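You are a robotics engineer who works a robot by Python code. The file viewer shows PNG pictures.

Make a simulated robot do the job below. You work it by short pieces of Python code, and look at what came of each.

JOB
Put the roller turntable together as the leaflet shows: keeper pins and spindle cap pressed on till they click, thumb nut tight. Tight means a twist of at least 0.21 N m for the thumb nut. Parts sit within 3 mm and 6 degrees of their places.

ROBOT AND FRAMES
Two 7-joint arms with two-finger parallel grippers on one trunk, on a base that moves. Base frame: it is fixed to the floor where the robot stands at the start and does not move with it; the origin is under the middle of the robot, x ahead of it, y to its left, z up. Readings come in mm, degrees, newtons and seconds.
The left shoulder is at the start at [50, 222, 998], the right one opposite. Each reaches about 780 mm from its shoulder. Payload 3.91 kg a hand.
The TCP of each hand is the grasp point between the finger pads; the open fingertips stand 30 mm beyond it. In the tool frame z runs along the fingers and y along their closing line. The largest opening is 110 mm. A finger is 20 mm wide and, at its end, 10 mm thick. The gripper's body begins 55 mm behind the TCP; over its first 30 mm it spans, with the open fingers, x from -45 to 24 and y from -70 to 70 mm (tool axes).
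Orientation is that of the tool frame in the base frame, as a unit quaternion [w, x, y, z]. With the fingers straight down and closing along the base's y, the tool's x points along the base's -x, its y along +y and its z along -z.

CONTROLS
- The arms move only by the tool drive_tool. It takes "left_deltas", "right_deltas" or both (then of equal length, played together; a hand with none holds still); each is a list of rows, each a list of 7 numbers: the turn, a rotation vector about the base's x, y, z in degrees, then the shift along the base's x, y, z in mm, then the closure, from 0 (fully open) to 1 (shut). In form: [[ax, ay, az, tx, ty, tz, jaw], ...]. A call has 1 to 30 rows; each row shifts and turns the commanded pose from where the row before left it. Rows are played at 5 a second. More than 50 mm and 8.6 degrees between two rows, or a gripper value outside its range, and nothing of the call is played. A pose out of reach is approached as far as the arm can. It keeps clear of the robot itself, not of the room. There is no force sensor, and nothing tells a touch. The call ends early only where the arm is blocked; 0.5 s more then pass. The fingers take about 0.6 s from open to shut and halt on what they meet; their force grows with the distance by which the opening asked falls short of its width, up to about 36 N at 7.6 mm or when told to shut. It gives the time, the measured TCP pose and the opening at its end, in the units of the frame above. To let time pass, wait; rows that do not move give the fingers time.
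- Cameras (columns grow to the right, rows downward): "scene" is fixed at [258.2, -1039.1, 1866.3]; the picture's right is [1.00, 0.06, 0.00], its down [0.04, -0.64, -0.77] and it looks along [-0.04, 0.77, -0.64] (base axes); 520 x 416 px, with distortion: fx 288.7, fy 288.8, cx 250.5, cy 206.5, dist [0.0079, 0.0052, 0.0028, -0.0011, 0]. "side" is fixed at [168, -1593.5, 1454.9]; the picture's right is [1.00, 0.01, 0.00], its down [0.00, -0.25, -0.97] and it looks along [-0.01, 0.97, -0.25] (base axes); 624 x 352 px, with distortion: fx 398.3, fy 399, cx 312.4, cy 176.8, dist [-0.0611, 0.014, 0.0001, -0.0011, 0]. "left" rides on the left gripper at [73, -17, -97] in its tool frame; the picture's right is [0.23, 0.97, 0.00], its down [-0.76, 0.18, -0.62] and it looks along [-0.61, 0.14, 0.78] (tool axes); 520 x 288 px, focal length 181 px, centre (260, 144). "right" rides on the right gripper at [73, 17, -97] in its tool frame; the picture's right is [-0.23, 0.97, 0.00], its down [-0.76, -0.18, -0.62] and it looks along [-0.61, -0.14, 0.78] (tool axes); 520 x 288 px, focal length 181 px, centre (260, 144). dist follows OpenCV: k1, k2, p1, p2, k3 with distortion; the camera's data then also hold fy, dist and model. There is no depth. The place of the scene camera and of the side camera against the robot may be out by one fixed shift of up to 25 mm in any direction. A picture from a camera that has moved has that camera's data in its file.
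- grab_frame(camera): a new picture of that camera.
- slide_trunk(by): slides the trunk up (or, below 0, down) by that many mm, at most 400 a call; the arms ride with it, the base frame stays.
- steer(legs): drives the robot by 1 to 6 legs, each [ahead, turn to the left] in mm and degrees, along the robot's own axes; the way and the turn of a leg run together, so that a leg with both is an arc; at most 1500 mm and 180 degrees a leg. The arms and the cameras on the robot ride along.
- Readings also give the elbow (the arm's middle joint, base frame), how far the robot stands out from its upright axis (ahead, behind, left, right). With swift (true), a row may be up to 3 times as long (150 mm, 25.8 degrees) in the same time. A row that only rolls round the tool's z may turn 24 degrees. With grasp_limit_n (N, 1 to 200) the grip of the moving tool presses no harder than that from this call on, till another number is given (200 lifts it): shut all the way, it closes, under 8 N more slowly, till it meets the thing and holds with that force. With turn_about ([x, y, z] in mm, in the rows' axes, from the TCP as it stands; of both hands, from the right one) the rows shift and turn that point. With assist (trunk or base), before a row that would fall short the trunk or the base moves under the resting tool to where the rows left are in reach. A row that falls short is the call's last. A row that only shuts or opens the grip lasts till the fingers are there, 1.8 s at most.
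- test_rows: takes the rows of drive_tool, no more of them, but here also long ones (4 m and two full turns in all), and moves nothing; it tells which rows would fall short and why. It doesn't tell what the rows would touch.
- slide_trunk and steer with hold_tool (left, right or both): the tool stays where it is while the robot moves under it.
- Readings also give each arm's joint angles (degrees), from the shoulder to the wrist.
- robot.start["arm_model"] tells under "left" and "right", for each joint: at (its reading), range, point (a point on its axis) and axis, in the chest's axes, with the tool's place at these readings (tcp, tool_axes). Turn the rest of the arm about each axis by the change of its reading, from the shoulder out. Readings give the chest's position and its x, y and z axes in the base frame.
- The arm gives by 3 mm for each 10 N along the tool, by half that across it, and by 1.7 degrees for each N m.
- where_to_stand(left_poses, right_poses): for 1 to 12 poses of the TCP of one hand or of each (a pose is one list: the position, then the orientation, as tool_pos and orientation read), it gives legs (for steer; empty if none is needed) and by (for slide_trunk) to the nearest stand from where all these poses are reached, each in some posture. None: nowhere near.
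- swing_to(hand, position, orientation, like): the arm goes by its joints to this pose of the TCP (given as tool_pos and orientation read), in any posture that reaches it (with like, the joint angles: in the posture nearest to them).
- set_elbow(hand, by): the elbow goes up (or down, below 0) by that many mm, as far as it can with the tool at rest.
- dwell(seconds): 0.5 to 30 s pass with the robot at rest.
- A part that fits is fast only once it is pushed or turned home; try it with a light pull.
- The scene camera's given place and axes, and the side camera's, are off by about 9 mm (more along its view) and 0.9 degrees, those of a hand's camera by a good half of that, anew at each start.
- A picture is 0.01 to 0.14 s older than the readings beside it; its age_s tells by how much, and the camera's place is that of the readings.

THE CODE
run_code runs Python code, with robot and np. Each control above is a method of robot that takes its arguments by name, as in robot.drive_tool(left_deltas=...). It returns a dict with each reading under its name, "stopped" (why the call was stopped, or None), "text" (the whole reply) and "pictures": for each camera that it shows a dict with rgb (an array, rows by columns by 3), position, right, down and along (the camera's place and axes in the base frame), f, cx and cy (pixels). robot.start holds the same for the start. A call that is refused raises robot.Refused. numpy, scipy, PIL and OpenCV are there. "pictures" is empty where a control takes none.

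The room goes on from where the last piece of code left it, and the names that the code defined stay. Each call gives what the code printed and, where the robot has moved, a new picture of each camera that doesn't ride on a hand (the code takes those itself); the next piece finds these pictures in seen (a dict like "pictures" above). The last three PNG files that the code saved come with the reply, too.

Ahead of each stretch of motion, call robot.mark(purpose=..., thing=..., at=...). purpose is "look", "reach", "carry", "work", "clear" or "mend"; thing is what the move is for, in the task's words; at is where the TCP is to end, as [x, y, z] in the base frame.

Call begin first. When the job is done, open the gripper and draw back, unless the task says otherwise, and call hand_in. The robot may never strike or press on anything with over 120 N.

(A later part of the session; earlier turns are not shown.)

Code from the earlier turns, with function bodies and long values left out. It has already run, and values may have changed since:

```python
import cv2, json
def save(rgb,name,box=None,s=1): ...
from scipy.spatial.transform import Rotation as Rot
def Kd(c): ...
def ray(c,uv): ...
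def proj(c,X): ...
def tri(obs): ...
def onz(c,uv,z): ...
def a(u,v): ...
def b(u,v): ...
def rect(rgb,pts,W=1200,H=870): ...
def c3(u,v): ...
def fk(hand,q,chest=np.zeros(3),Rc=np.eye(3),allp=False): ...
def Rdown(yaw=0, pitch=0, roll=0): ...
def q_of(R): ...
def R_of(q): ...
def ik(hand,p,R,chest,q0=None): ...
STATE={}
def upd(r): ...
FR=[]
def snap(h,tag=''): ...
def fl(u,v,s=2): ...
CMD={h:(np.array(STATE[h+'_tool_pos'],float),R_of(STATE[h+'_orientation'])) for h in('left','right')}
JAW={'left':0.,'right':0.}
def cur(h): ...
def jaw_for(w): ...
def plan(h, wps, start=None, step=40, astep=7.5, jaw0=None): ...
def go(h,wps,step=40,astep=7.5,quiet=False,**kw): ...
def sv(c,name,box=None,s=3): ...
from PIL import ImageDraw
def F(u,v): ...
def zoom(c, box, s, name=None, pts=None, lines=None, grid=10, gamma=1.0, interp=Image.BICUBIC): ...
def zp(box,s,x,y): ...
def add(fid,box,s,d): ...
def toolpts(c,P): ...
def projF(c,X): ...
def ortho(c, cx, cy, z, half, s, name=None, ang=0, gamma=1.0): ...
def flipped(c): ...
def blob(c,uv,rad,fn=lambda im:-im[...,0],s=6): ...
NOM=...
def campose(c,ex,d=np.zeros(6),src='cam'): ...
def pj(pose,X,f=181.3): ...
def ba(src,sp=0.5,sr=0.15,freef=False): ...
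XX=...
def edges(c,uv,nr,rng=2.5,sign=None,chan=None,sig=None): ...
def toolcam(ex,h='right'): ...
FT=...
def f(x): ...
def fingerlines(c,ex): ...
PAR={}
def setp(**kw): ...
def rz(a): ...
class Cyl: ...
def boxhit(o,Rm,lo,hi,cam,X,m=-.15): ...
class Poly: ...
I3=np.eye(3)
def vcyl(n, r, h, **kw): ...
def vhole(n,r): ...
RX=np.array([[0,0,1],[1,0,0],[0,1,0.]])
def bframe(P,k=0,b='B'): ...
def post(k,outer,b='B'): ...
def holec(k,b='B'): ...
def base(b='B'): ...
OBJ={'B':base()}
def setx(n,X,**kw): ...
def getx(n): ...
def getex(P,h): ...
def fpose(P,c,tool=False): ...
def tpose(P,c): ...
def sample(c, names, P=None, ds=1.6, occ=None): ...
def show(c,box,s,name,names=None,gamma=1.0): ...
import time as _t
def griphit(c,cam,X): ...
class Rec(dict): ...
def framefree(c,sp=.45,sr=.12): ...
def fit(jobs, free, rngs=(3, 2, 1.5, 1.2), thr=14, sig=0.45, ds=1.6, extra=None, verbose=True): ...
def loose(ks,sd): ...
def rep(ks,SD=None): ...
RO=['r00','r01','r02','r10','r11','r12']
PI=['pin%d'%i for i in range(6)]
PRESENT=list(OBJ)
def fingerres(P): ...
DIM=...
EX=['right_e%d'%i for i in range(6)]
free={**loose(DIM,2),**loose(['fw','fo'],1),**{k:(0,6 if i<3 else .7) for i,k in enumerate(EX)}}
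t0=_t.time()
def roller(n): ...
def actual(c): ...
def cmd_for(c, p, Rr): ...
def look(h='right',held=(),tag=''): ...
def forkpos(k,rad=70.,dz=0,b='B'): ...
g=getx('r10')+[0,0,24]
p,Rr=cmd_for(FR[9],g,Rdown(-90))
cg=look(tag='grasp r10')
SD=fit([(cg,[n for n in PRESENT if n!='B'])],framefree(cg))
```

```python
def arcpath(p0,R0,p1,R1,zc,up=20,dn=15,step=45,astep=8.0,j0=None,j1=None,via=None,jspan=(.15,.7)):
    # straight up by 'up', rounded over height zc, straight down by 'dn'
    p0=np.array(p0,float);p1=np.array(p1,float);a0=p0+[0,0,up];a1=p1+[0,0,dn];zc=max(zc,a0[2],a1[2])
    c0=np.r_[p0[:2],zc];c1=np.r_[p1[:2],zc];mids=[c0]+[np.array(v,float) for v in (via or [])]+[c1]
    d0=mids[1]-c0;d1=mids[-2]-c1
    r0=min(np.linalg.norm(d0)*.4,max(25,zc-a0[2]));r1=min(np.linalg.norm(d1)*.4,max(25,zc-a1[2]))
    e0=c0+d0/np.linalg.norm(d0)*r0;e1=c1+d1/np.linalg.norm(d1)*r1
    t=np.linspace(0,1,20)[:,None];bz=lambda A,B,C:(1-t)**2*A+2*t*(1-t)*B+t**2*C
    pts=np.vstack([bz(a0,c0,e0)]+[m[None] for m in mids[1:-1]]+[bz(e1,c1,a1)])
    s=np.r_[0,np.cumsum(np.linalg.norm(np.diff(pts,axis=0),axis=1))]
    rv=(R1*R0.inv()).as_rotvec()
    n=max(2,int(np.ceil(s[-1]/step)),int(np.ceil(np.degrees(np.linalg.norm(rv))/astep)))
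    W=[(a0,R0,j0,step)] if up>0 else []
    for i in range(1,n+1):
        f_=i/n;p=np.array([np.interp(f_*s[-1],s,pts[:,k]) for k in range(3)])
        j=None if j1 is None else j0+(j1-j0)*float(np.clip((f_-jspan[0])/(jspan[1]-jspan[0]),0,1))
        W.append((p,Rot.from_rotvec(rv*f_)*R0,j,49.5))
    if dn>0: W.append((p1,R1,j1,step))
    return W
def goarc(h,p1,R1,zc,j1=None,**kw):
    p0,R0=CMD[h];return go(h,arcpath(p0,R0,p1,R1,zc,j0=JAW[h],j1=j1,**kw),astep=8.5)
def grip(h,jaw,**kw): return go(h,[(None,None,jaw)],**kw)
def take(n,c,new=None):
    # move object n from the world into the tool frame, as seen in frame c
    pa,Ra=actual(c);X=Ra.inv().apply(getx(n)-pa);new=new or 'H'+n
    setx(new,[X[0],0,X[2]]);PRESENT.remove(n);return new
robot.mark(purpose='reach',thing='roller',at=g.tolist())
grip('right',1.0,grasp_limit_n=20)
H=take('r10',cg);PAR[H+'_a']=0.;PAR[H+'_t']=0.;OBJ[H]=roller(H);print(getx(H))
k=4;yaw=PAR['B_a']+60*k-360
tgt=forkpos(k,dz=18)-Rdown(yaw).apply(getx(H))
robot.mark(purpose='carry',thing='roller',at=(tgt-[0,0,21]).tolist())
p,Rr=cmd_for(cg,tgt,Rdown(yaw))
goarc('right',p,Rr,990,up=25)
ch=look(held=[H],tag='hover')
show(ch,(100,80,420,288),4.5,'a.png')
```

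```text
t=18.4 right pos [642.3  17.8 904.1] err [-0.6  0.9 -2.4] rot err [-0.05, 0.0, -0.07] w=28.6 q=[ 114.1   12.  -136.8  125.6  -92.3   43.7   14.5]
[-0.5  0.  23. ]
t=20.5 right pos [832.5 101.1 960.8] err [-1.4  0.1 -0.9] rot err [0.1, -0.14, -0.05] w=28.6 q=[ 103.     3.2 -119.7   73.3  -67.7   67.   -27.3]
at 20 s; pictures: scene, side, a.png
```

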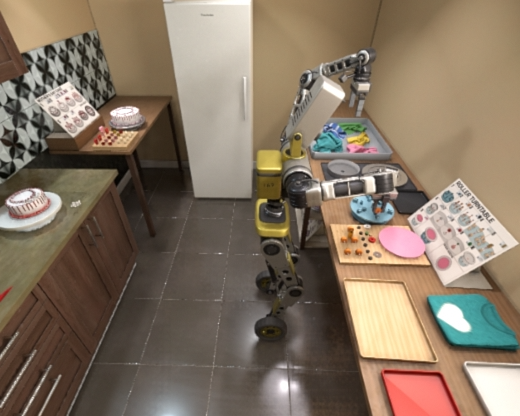

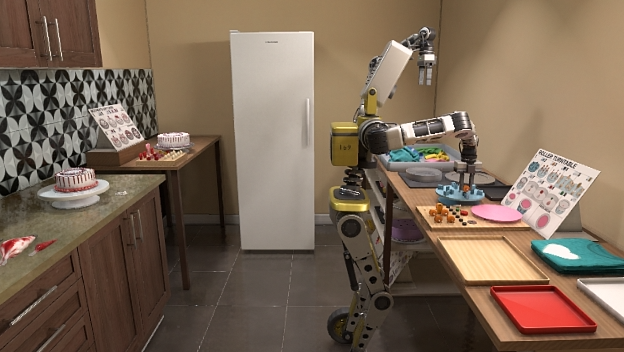

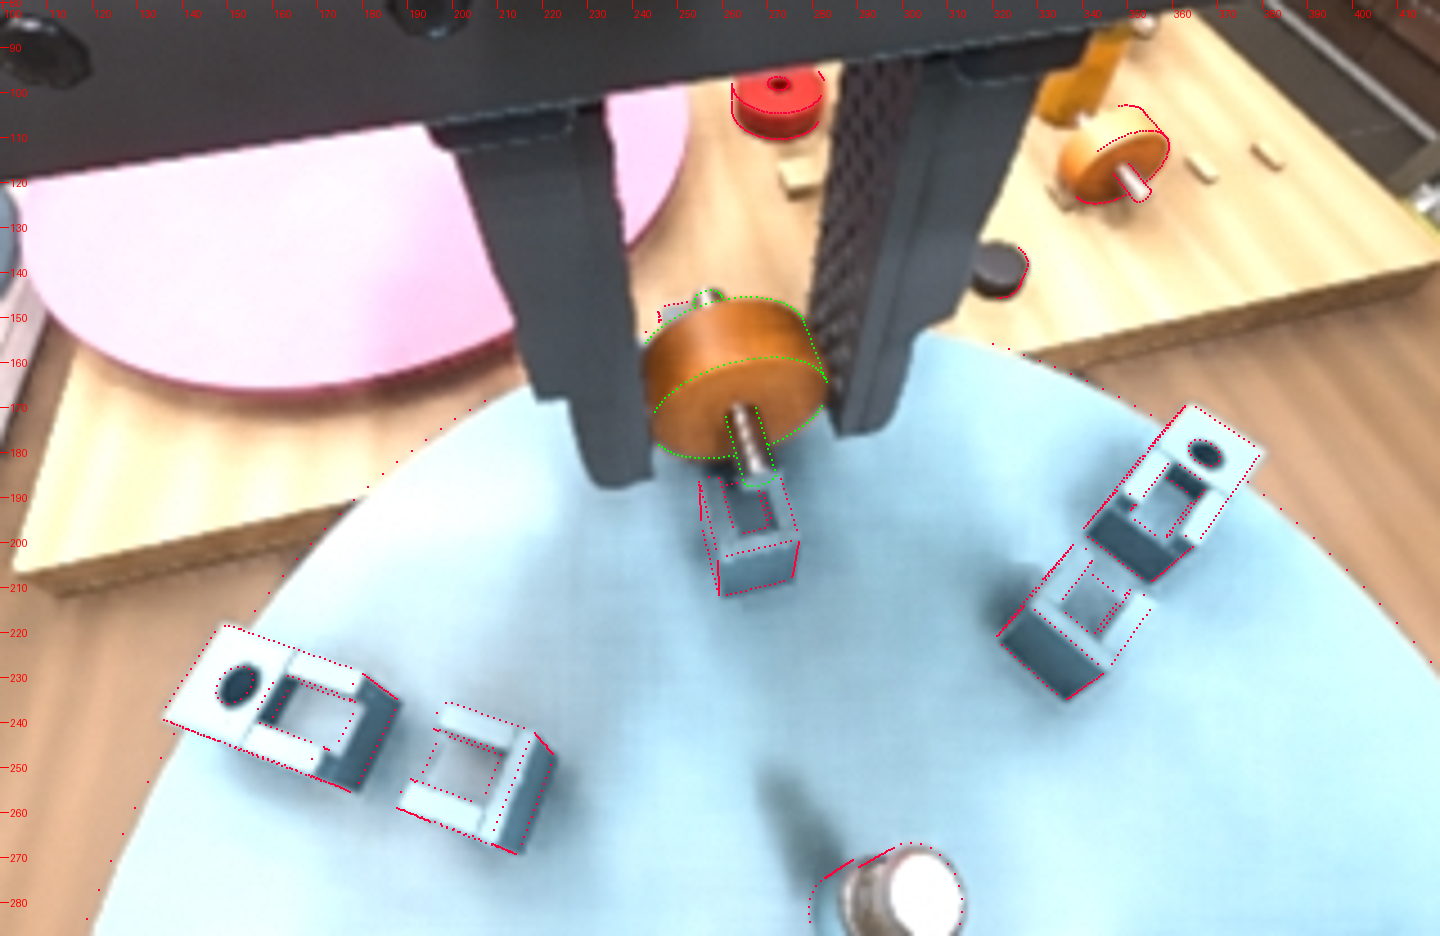

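```python
DIM.remove('ax_r');DIM.remove('ax_l');DIM.remove('sw_i');DIM.remove('sp_h')
def heldfree(H,sd=1.5):
    d={H+'_x':(PAR[H+'_x'],sd),H+'_y':(0,.5),H+'_z':(PAR[H+'_z'],sd)}
    if H+'_a' in PAR: d[H+'_a']=(0,1.)
    if H+'_t' in PAR: d[H+'_t']=(0,1.5)
    return d
def globalfit(frames,objs,rngs=(1.5,1.2,1.2),dims=None,ds=2.2):
    free={**loose(dims or DIM,1),**loose(['fw','fo'],1),**{k:(0,6 if i<3 else .7) for i,k in enumerate(EX)}}
    for n in objs: free.update(loose([n+'_'+k for k in 'xyza' if n+'_'+k in PAR],3))
    jobs=[]
    for c in frames:
        free.update(framefree(c))
        for H in c.get('held',[]): free.update(heldfree(H))
        jobs.append((c,[n for n in c['objs'] if n in objs]+c.get('held',[])))
    return fit(jobs,free,rngs=rngs,extra=fingerres,ds=ds)
GF=[FR[i] for i in(1,4,8,9)]+[cg,ch]
ALL=['B']+RO+PI+['sleeve','nut','cap']
SD=globalfit(GF,ALL)
rep(DIM,SD);rep(EX+['fw','fo'],SD);rep(['B_x','B_y','B_z','B_a'],SD);rep(list(heldfree(H)),SD)
for c in GF: rep(['f%d_%d'%(c['id'],j) for j in range(6)])
def rollerr(c,H,k):
    pa,Ra=actual(c);X=pa+Ra.apply(getx(H));o,Rm=bframe(PAR,k);d=Rm.T@(X-forkpos(k,(PAR['po_0']+PAR['pi_1'])/2))
    ax=Rm.T@Ra.apply(rz(PAR[H+'_a'])@Rot.from_euler('y',PAR[H+'_t'],degrees=True).apply([1,0,0]));ax*=np.sign(ax[0])
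    return d,np.degrees(ax[1:])
print([np.round(v,2).tolist() for v in rollerr(ch,H,4)])
show(ch,(120,130,390,288),5.5,'a.png')
```

```text
n 5416 med 0.2
pin_r=8.15±0.06 pin_h=7.59±0.23 rol_r=14.45±0.06 rol_w=11.47±0.12 po_0=76.94±0.16 po_1=101.68±0.23 po_s=88.53±0.25 pi_0=48.55±0.11 pi_1=62.96±0.14 pi_s=51.58±0.18 p_w=13.73±0.07 s_w=6.86±0.11 p_h=19.45±0.12 s_d=5.50±0.19 h_R=93.86±0.24 h_r=2.66±0.11 d_r=110.23±0.21 sp_r=4.84±0.08 th_r=3.92±0.09 th_h=40.16±0.48 sl_r=10.89±0.11 sl_h=34.83±0.48 sl_i=4.80±0.21 nut_r=15.52±0.07 nut_h=11.18±0.20 nut_i=3.66±0.17 cap_r=7.73±0.10 cap_h=10.76±0.40 ww_r=16.92±1.00 ww_i=5.37±1.00 sw_r=17.36±1.00
right_e0=-4.26±0.31 right_e1=1.26±0.23 right_e2=7.04±0.46 right_e3=0.07±0.06 right_e4=-0.41±0.07 right_e5=0.19±0.10 fw=9.64±0.13 fo=1.10±0.19
B_x=832.07±0.36 B_y=170.82±0.38 B_z=918.86±0.51 B_a=29.77±0.10
Hr10_x=-0.25±0.56 Hr10_y=-0.07±0.27 Hr10_z=23.03±0.88 Hr10_a=-0.13±0.81 Hr10_t=-0.51±0.80
f1_0=0.05 f1_1=0.15 f1_2=0.05 f1_3=0.09 f1_4=-0.03 f1_5=-0.02
f4_0=-0.07 f4_1=0.38 f4_2=-0.73 f4_3=0.04 f4_4=0.02 f4_5=-0.05
f8_0=-0.37 f8_1=0.20 f8_2=0.00 f8_3=0.05 f8_4=0.03 f8_5=-0.05
f9_0=0.05 f9_1=-0.50 f9_2=0.01 f9_3=-0.02 f9_4=0.04 f9_5=-0.00
f10_0=0.32 f10_1=-0.21 f10_2=-0.02 f10_3=-0.03 f10_4=-0.01 f10_5=0.01
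f11_0=0.09 f11_1=-0.13 f11_2=0.66 f11_3=-0.02 f11_4=0.01 f11_5=0.02
[[-0.02, -0.07, 18.79], [0.13, 0.29]]
at 20 s; pictures: a.png
```

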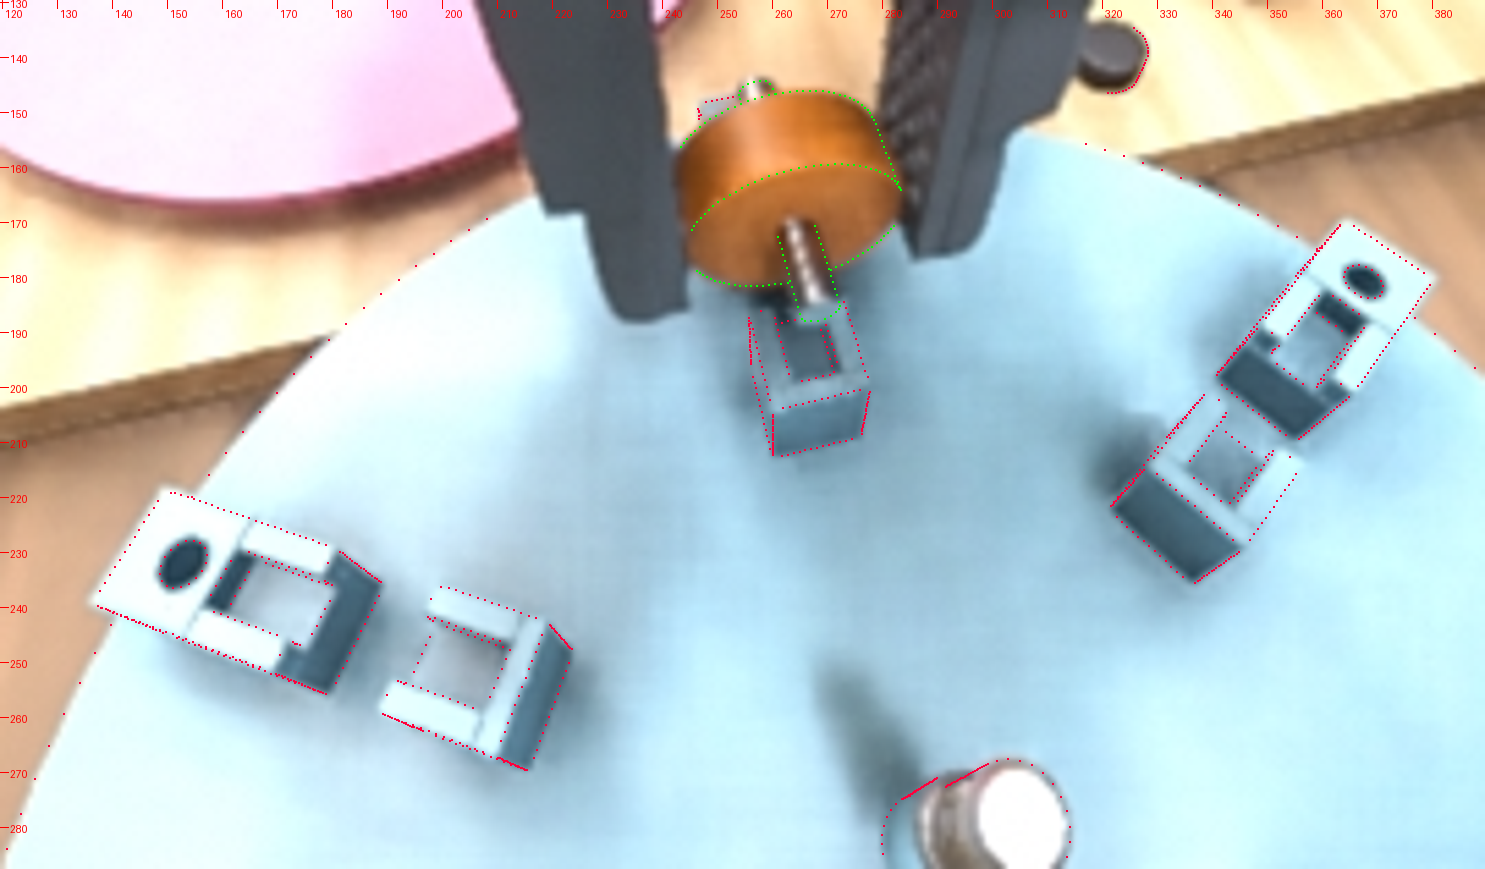

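```python
def roller_down(c,H,k,dz=-2.8):
    d,an=rollerr(c,H,k);o,Rm=bframe(PAR,k);pc,Rc=c['cmd']
    dp=Rm@np.array([-d[0],-d[1],0]);Rn=Rot.from_euler('z',-an[0]*.7,degrees=True)*Rc
    go('right',[(pc+dp+[0,0,-2.5],Rn),(pc+dp+[0,0,dz-d[2]],Rn,None,7)])
    c2=look(held=[H],tag='seated')
    fit([(c2,['B',H])],{**framefree(c2,.8,.15),**heldfree(H,.7)},rngs=(2,1.5,1.2))
    print('seat',[np.round(v,2).tolist() for v in rollerr(c2,H,k)],np.round([PAR['f%d_%d'%(c2['id'],j)] for j in range(6)],2).tolist())
    return c2
cs=roller_down(ch,H,4)
show(cs,(120,110,400,288),5.5,'a.png');zoom(cs,(215,130,315,220),10,'b.png',gamma=.8)
```

```text
t=21.6 right pos [833.4 102.1 938.9] err [-0.6  1.1 -1.2] rot err [0.02, -0.06, 0.12] w=28.6 q=[ 100.6    2.4 -120.7   72.   -69.    65.4  -27.3]
n 704 med 0.28
seat [[-0.99, 0.49, -2.02], [-0.4, 0.13]] [-1.08, -0.06, 0.02, 0.02, 0.0, -0.05]
at 22 s; pictures: scene, side, a.png, b.png
```

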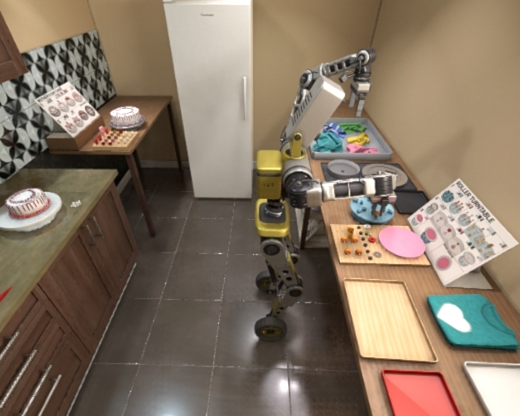

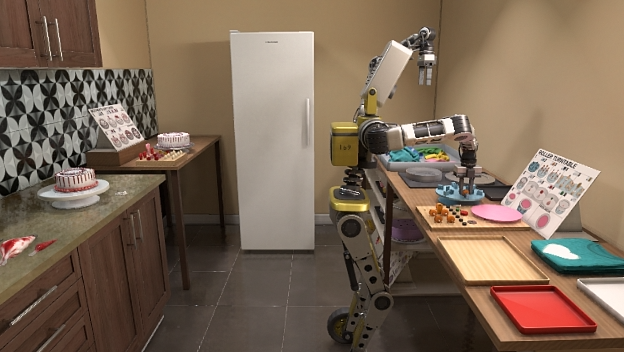

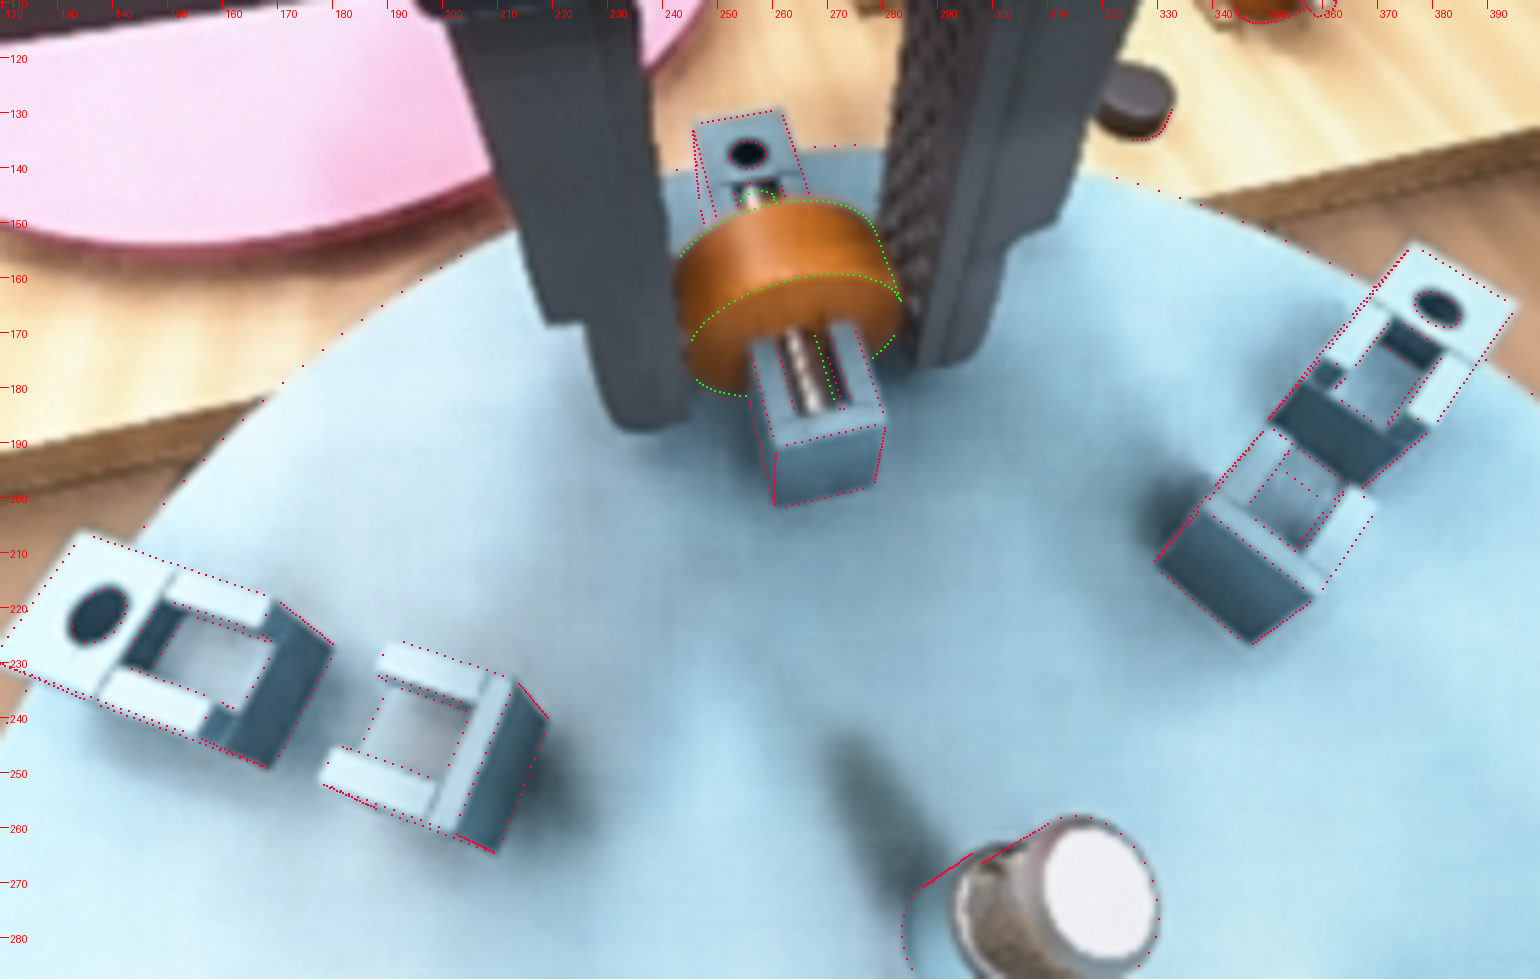

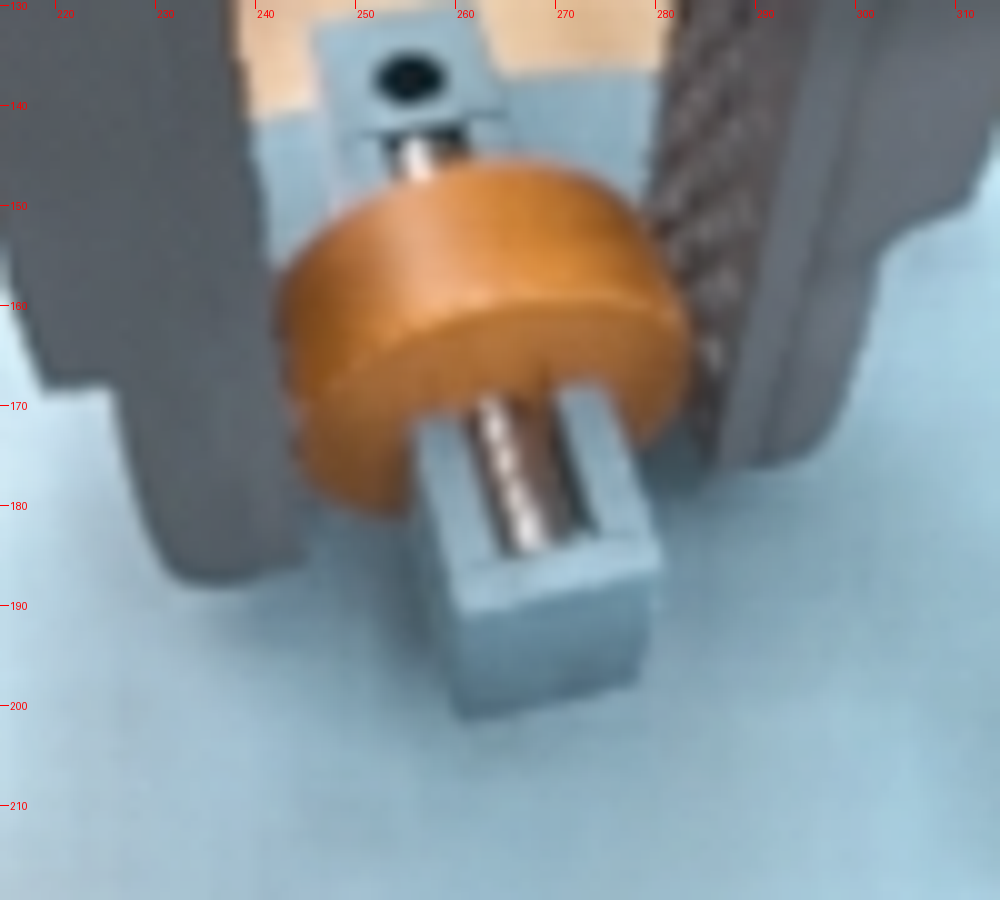

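```python
def placed_roller(k):
    n='R%d'%k
    def fr(P,k=k):
        o,Rm=bframe(P,k);return o+Rm[:,0]*P[n+'_rad']+[0,0,P[n+'_dz']],Rm@RX
    PAR[n+'_rad']=70.;PAR[n+'_dz']=-3.
    a_=Cyl(lambda P:(*fr(P),P['ax_r'],-P['ax_l']/2,P['ax_l']/2),sil=True);a_.wt=0.
    OBJ[n]=[Cyl(lambda P:(*fr(P),P['rol_r'],-P['rol_w']/2,P['rol_w']/2)),a_];PRESENT.append(n)
def locate(c,names,free=None,rngs=(2.5,1.5,1.2),sp=.7):
    fit([(c,names)],{**framefree(c,sp,.15),**(free or {})},rngs=rngs,verbose=False)
    S=sample(c,[n for n in names]);o=np.concatenate([np.where(st>14,np.abs(of),np.nan) for e in S if getattr(e['pr'],'wt',1)>0 for of,st in [edges(c,e['uv'],e['nr'],1.5)]])
    q=float(np.mean(o<.6));print(' frame',c['id'],c['tag'],'n',len(o),'good',round(q,2),'d',np.round([PAR['f%d_%d'%(c['id'],j)] for j in range(6)],2).tolist(),'act-cmd',np.round(actual(c)[0]-c['cmd'][0],2).tolist())
    return q
BOARD=lambda:[n for n in PRESENT if n in RO+PI+['sleeve','nut','cap']]
def fetch_roller(n,k,yaw,zc=990,zb=985,release=True):
    g=getx(n)+[0,0,24]
    if release:
        robot.mark(purpose='clear',thing='roller',at=(CMD['right'][0]+[0,0,25]).tolist())
        grip('right',jaw_for(38),quiet=True)
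    robot.mark(purpose='reach',thing='roller',at=g.tolist())
    p,Rr=cmd_for(cg,g,Rdown(-90))
    goarc('right',p+[0,0,28],Rr,zb,up=25,dn=10,quiet=True) if False else goarc('right',p+[0,0,28],Rr,zb,up=25,dn=10)
    c=look(tag='pre '+n);q=locate(c,BOARD())
    if q<.55: show(c,(0,60,520,288),3,'a.png');raise Exception('poor match')
    p,Rr=cmd_for(c,g,Rdown(-90))
    go('right',[(p,Rr,None,15)],quiet=True)
    c=look(tag='grasp '+n);locate(c,BOARD());print('grasp off',actual(c)[0]-g)
    grip('right',1.0,grasp_limit_n=20,quiet=True);print('w',STATE['right_grip_width'])
    assert 27<STATE['right_grip_width']<30
    H=take(n,c);PAR[H+'_a']=0.;PAR[H+'_t']=0.;OBJ[H]=roller(H)
    return H,c
def carry_roller(H,k,yaw,zc=990,**kw):
    tgt=forkpos(k,dz=17)-Rdown(yaw).apply(getx(H))
    robot.mark(purpose='carry',thing='roller',at=(tgt-[0,0,20]).tolist())
    p,Rr=cmd_for(cs,tgt,Rdown(yaw))
    goarc('right',p,Rr,zc,up=25,**kw)
    c=look(held=[H],tag='hover');q=locate(c,['B',H]+[n for n in PRESENT if n[0]=='R'],heldfree(H,.7))
    print(getx(H),[np.round(v,2).tolist() for v in rollerr(c,H,k)])
    show(c,(100,80,420,288),4.5,'a.png');return c
placed_roller(4)
H,c_=fetch_roller('r11',3,0);GF+=[cs,c_]
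ch=carry_roller(H,3,PAR['B_a']-180)
```

```text
t=24.4 right pos [643.2 -56.9 935.5] err [-0.3  1.9  0.1] rot err [0.15, -0.12, -0.32] w=38.1 q=[ 108.    41.  -127.3  134.2  -98.1   62.5    1.4]
 frame 13 pre r11 n 680 good 0.79 d [-0.69, -0.57, -0.23, -0.05, -0.0, 0.03] act-cmd [-1.66, 1.16, -0.52]
 frame 14 grasp r11 n 568 good 0.71 d [-0.4, -0.26, -0.33, 0.01, -0.05, 0.04] act-cmd [-1.55, 0.4, -2.39]
grasp off [ 0.1 -0.8 -1.9]
w 28.6
t=28.6 right pos [769.8 134.8 956.4] err [-2.5  0.  -1.9] rot err [-0.1, -0.2, 0.13] w=28.6 q=[  98.9    3.1 -111.3   84.3  -78.4   70.5   47.9]
 frame 15 hover n 724 good 0.77 d [0.12, 0.19, 0.03, 0.01, 0.06, -0.05] act-cmd [-1.92, 0.53, -1.21]
[ 0.3 -0.  22.5] [[0.9, 0.19, 15.75], [0.15, -0.1]]
at 29 s; pictures: scene, side, a.png
```

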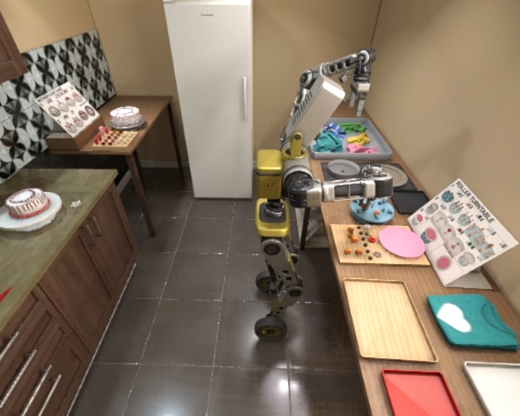

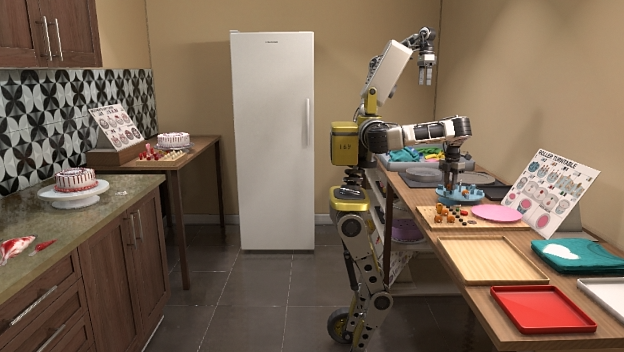

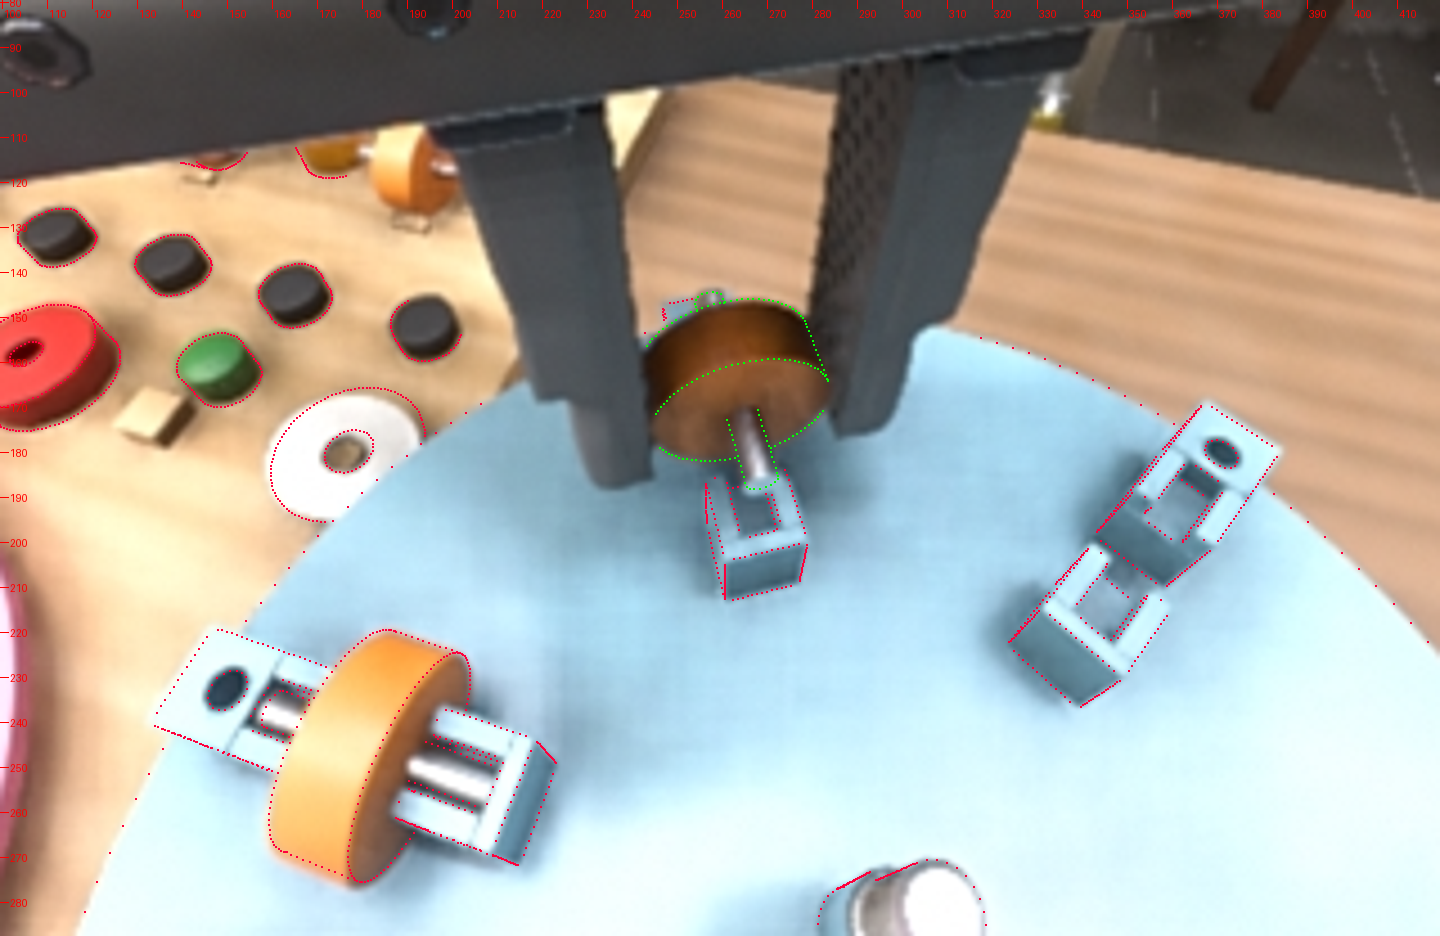

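```python
def roller_down(c,H,k):
    names=['B',H]+[n for n in PRESENT if n[0]=='R']
    for dz,tag in((4.5,'low'),(-2.8,'seated')):
        d,an=rollerr(c,H,k);o,Rm=bframe(PAR,k);pc,Rc=c['cmd']
        dp=Rm@np.array([-d[0],-d[1],0]);Rn=Rot.from_euler('z',-an[0]*.6,degrees=True)*Rc
        go('right',[(pc+dp+[0,0,-1.5],Rn),(pc+dp+[0,0,dz-d[2]],Rn,None,7)],quiet=True)
        c=look(held=[H],tag=tag);locate(c,names,heldfree(H,.4))
        print(tag,getx(H),[np.round(v,2).tolist() for v in rollerr(c,H,k)])
    zoom(c,(215,125,315,215),8,'b.png',gamma=.8)
    return c
cs=roller_down(ch,H,3);GF+=[ch,cs]
```

```text
frame 16 low n 745 good 0.77 d [-0.79, 0.85, 0.27, -0.04, 0.01, -0.13] act-cmd [-1.67, 1.2, -0.52]
low [ 0.3 -0.1 22.6] [[-0.55, -0.53, 5.05], [-0.17, -0.48]]
 frame 17 seated n 757 good 0.76 d [-0.74, 0.35, -0.06, 0.04, 0.0, -0.11] act-cmd [-2.24, 0.74, 0.01]
seated [ 0.4 -0.1 22.7] [[0.61, 0.09, -2.34], [-0.2, -0.72]]
at 30 s; pictures: scene, side, b.png
```

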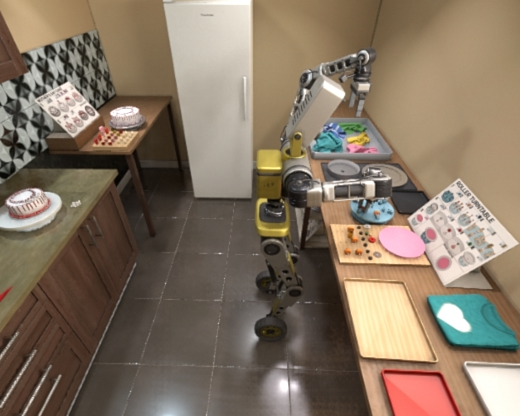

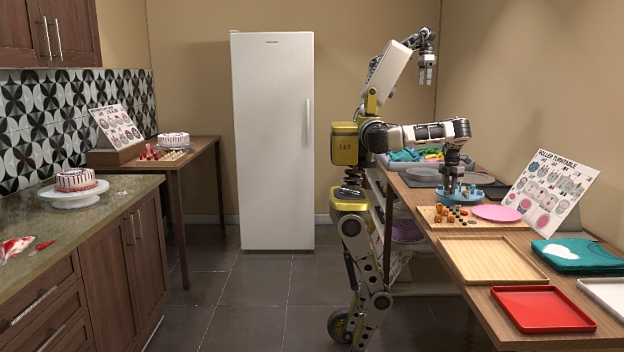

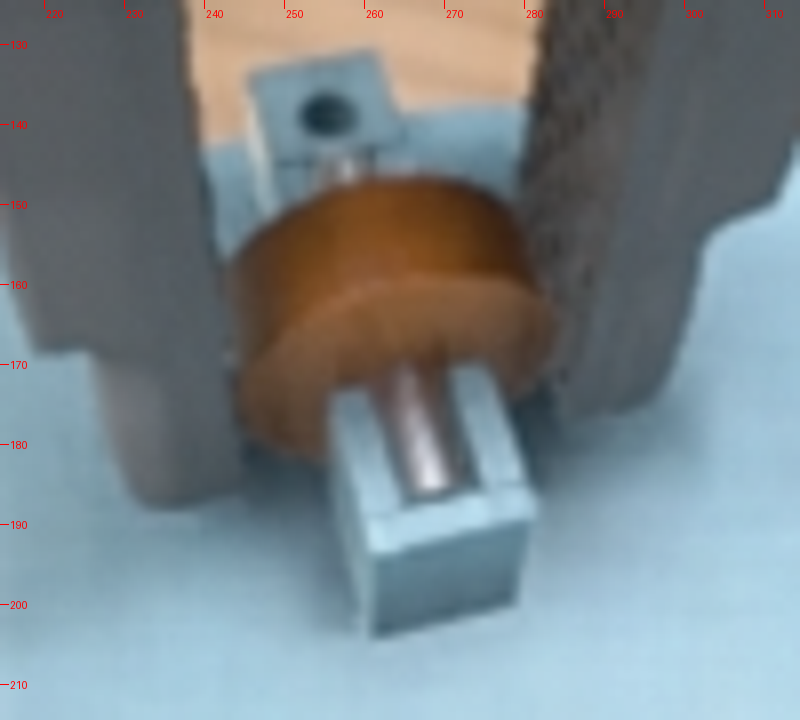

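```python
c=look(held=[H],tag='again');locate(c,['B',H,'R4'],heldfree(H,.3));print([np.round(v,2).tolist() for v in rollerr(c,H,3)],c['age_s'],cs['age_s'],c['prep'],cs['prep'])
placed_roller(3)
H,c_=fetch_roller('r12',2,0,zb=990);GF+=[c_]
ch=carry_roller(H,2,PAR['B_a']-60,zc=995)
```

```text
frame 18 again n 757 good 0.76 d [-0.73, 0.34, -0.07, 0.05, 0.02, -0.12] act-cmd [-2.23, 0.73, -0.01]
[[0.61, 0.1, -2.37], [-0.21, -0.92]] 0.027 0.027 [ 842.8  156.5 1036.6] [ 842.8  156.5 1036.6]
t=33.4 right pos [ 641.7 -133.3  935.6] err [-1.9  0.5  0.2] rot err [-0.18, -0.12, 0.49] w=37.6 q=[ 104.7   63.2 -124.2  136.9 -101.2   70.9  -16.5]
 frame 19 pre r12 n 278 good 0.87 d [-0.45, 0.2, -0.73, -0.02, -0.02, -0.15] act-cmd [-3.07, 0.22, -0.61]
 frame 20 grasp r12 n 253 good 0.78 d [-0.15, 0.5, -0.37, 0.01, -0.02, -0.07] act-cmd [-2.94, -0.0, -1.23]
grasp off [ 0.1 -0.2 -0.6]
w 29.3
t=37.8 right pos [773.  204.5 956.9] err [-1.  -0.7 -2.3] rot err [-0.15, -0.03, -0.08] w=29.3 q=[  93.6   -9.1 -105.1   68.9  -81.    77.   -73.3]
 frame 21 hover n 635 good 0.79 d [-0.47, 0.67, -0.01, 0.05, -0.08, -0.03] act-cmd [-2.06, -0.2, -2.03]
[-0.2 -0.1 23.5] [[-1.1, 0.92, 14.83], [0.54, -0.33]]
at 38 s; pictures: scene, side, a.png
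```

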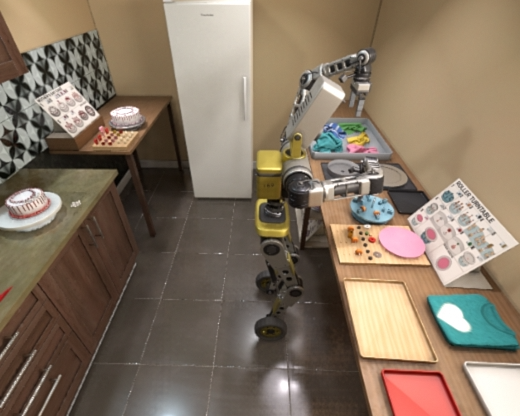

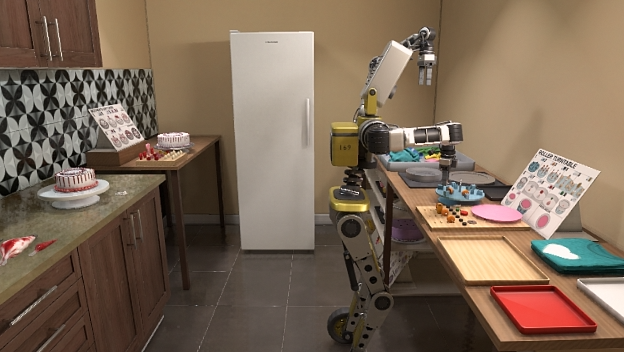

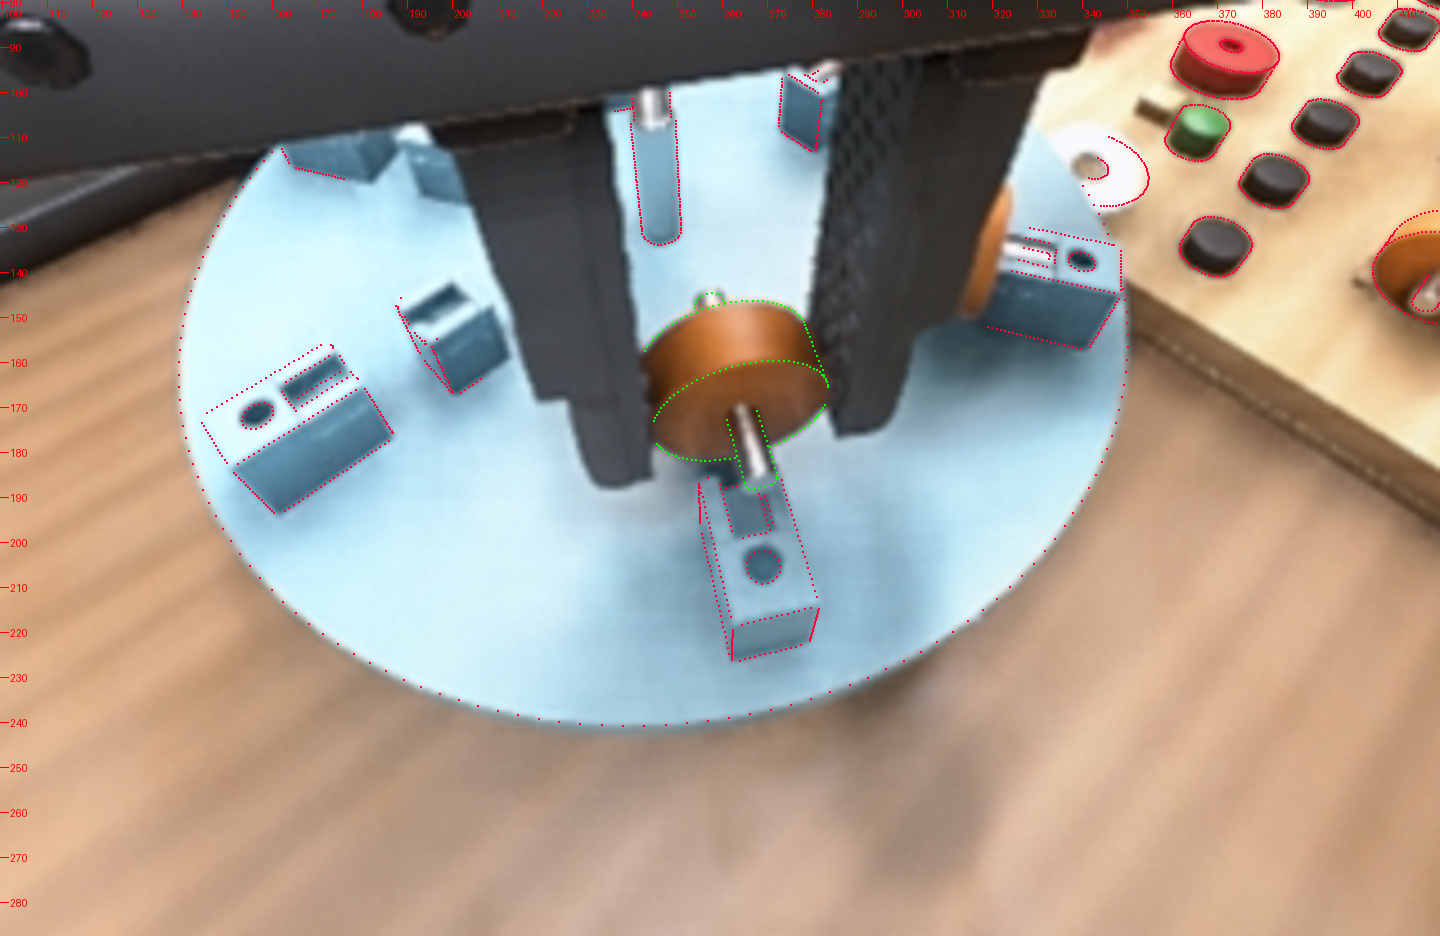

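```python
BIAS=np.array([-1.9,.7,-.4])
def roller_down(c,H,k):
    names=['B',H]+[n for n in PRESENT if n[0]=='R']
    for dz,tag,gn in((4.5,'low',.5),(-2.9,'seated',.6)):
        d,an=rollerr(c,H,k);o,Rm=bframe(PAR,k);pc,Rc=c['cmd']
        bias=actual(c)[0]-pc;eb=gn*bias+(1-gn)*BIAS
        dp=Rm@np.array([-d[0],-d[1],dz-d[2]])+bias-eb;Rn=Rot.from_euler('z',-an[0]*.5,degrees=True)*Rc
        go('right',[(pc+[dp[0],dp[1],-1.0],Rn),(pc+dp,Rn,None,7)],quiet=True)
        c=look(held=[H],tag=tag);locate(c,names,heldfree(H,.4))
        print(tag,getx(H),[np.round(v,2).tolist() for v in rollerr(c,H,k)])
    zoom(c,(215,125,315,215),8,'b.png',gamma=.8)
    return c
cs=roller_down(ch,H,2);GF+=[ch,cs]
```

```text
frame 22 low n 539 good 0.8 d [-0.21, 0.75, 0.44, 0.03, -0.08, -0.04] act-cmd [-2.29, 1.1, -1.32]
low [-0.3 -0.2 23.6] [[0.62, -0.51, 4.34], [0.49, -0.33]]
 frame 23 seated n 538 good 0.77 d [-0.98, 1.09, -0.69, 0.0, -0.07, -0.05] act-cmd [-2.37, 0.92, -0.56]
seated [-0.3 -0.1 23.6] [[0.24, 0.09, -2.56], [-0.21, -0.39]]
at 40 s; pictures: scene, side, b.png
```

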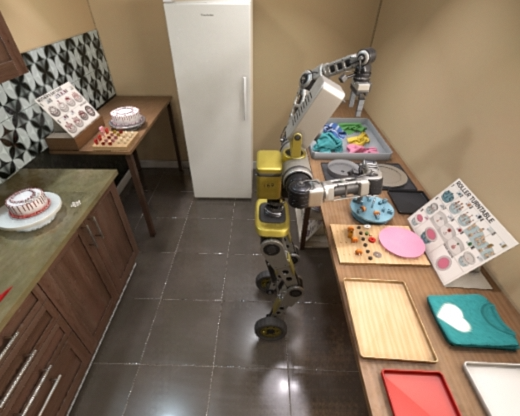

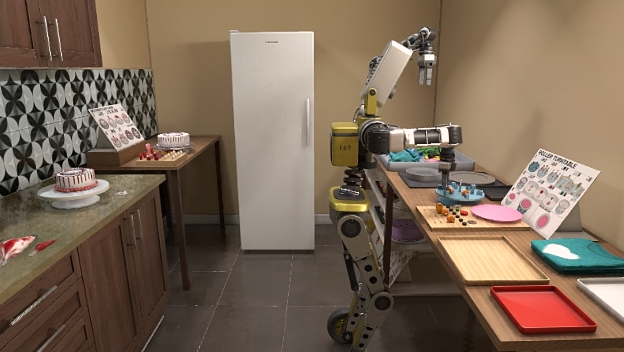

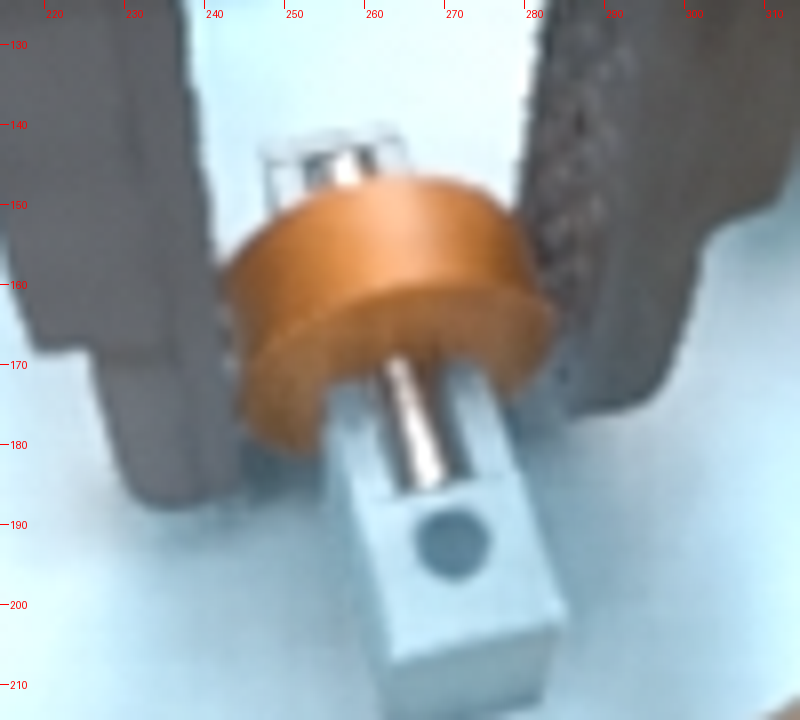

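```python
placed_roller(2)
H,c_=fetch_roller('r02',5,0,zb=995);GF+=[c_]
k=5;yaw=PAR['B_a']-60
robot.mark(purpose='carry',thing='roller',at=(forkpos(k)+[0,0,20]).tolist())
p0,R0=CMD['right']
go('right',[(p0+[0,0,28],None),(p0+[8,12,62],Rdown(-85)),([750,-20,1000],Rdown(-62))],step=45)
r=upd(robot.steer(legs=[[65,8]]));print(r['text'])
def resync(h):
    p,Rr=cur(h);CMD[h]=(p,Rr)
resync('right');resync('left')
c=look(held=[H],tag='after drive');locate(c,['B',H]+[n for n in PRESENT if n[0]=='R']+BOARD(),heldfree(H,.7),rngs=(4,3,2,1.5,1.2),sp=1.5)
show(c,(0,60,520,288),3,'a.png')
```

```text
t=42.8 right pos [ 692.8 -132.4  933.1] err [-0.8  1.2 -2.3] rot err [-0.02, 0.2, 0.0] w=37.6 q=[ 102.2   58.3 -120.6  125.8  -96.6   70.   -22.9]
 frame 24 pre r02 n 221 good 0.85 d [-1.19, -0.8, -0.45, -0.05, 0.02, -0.04] act-cmd [-3.31, 0.26, -3.48]
 frame 25 grasp r02 n 220 good 0.83 d [-0.14, -0.12, -0.45, -0.04, -0.01, -0.1] act-cmd [-2.27, 0.08, -2.7]
grasp off [ 1.  -0.2  0.8]
w 28.7
t=46.2 right pos [749.9 -18.2 998.7] err [-0.1  1.8 -1.3] rot err [-0.16, -0.04, -0.01] w=28.7 q=[ 105.4   33.8 -109.9  110.1  -81.7   75.2  -44.8]
time: 47.7
left_tool_pos: [690.9, 289.9, 1415.4]
left_orientation: [-0.001, -0.073, 0.997, 0.0]
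left_grip_width: 110.0
left_joint angles: [166.6, 23.9, -121.9, 75.3, -26.6, 115.4, -133.9]
left_elbow: [480.8, 437.7, 1465.9]
right_tool_pos: [822.4, 43.6, 997.7]
right_orientation: [-0.001, 0.454, 0.891, 0.0]
right_grip_width: 28.7
right_joint angles: [105.3, 33.8, -109.9, 110.0, -81.5, 75.3, -44.9]
right_elbow: [757.7, -226.6, 1258.7]
trunk travel left (down, up): [-439.0, 43.0]
robot x, y, heading: [413.3, 97.4, 8.3]
stands out: [462.0, 293.0, 402.0, 438.0]
chest position: [409.2, 96.0, 1197.2]
chest axes: [[0.9896, 0.1442, 0.0003], [-0.1442, 0.9896, 0.0001], [-0.0003, -0.0002, 1.0]]
 frame 26 after drive n 1227 good 0.88 d [-0.13, -0.09, 0.77, 0.1, -0.05, -0.01] act-cmd [-1.09, 0.47, 1.21]
at 48 s; pictures: scene, side, a.png
```

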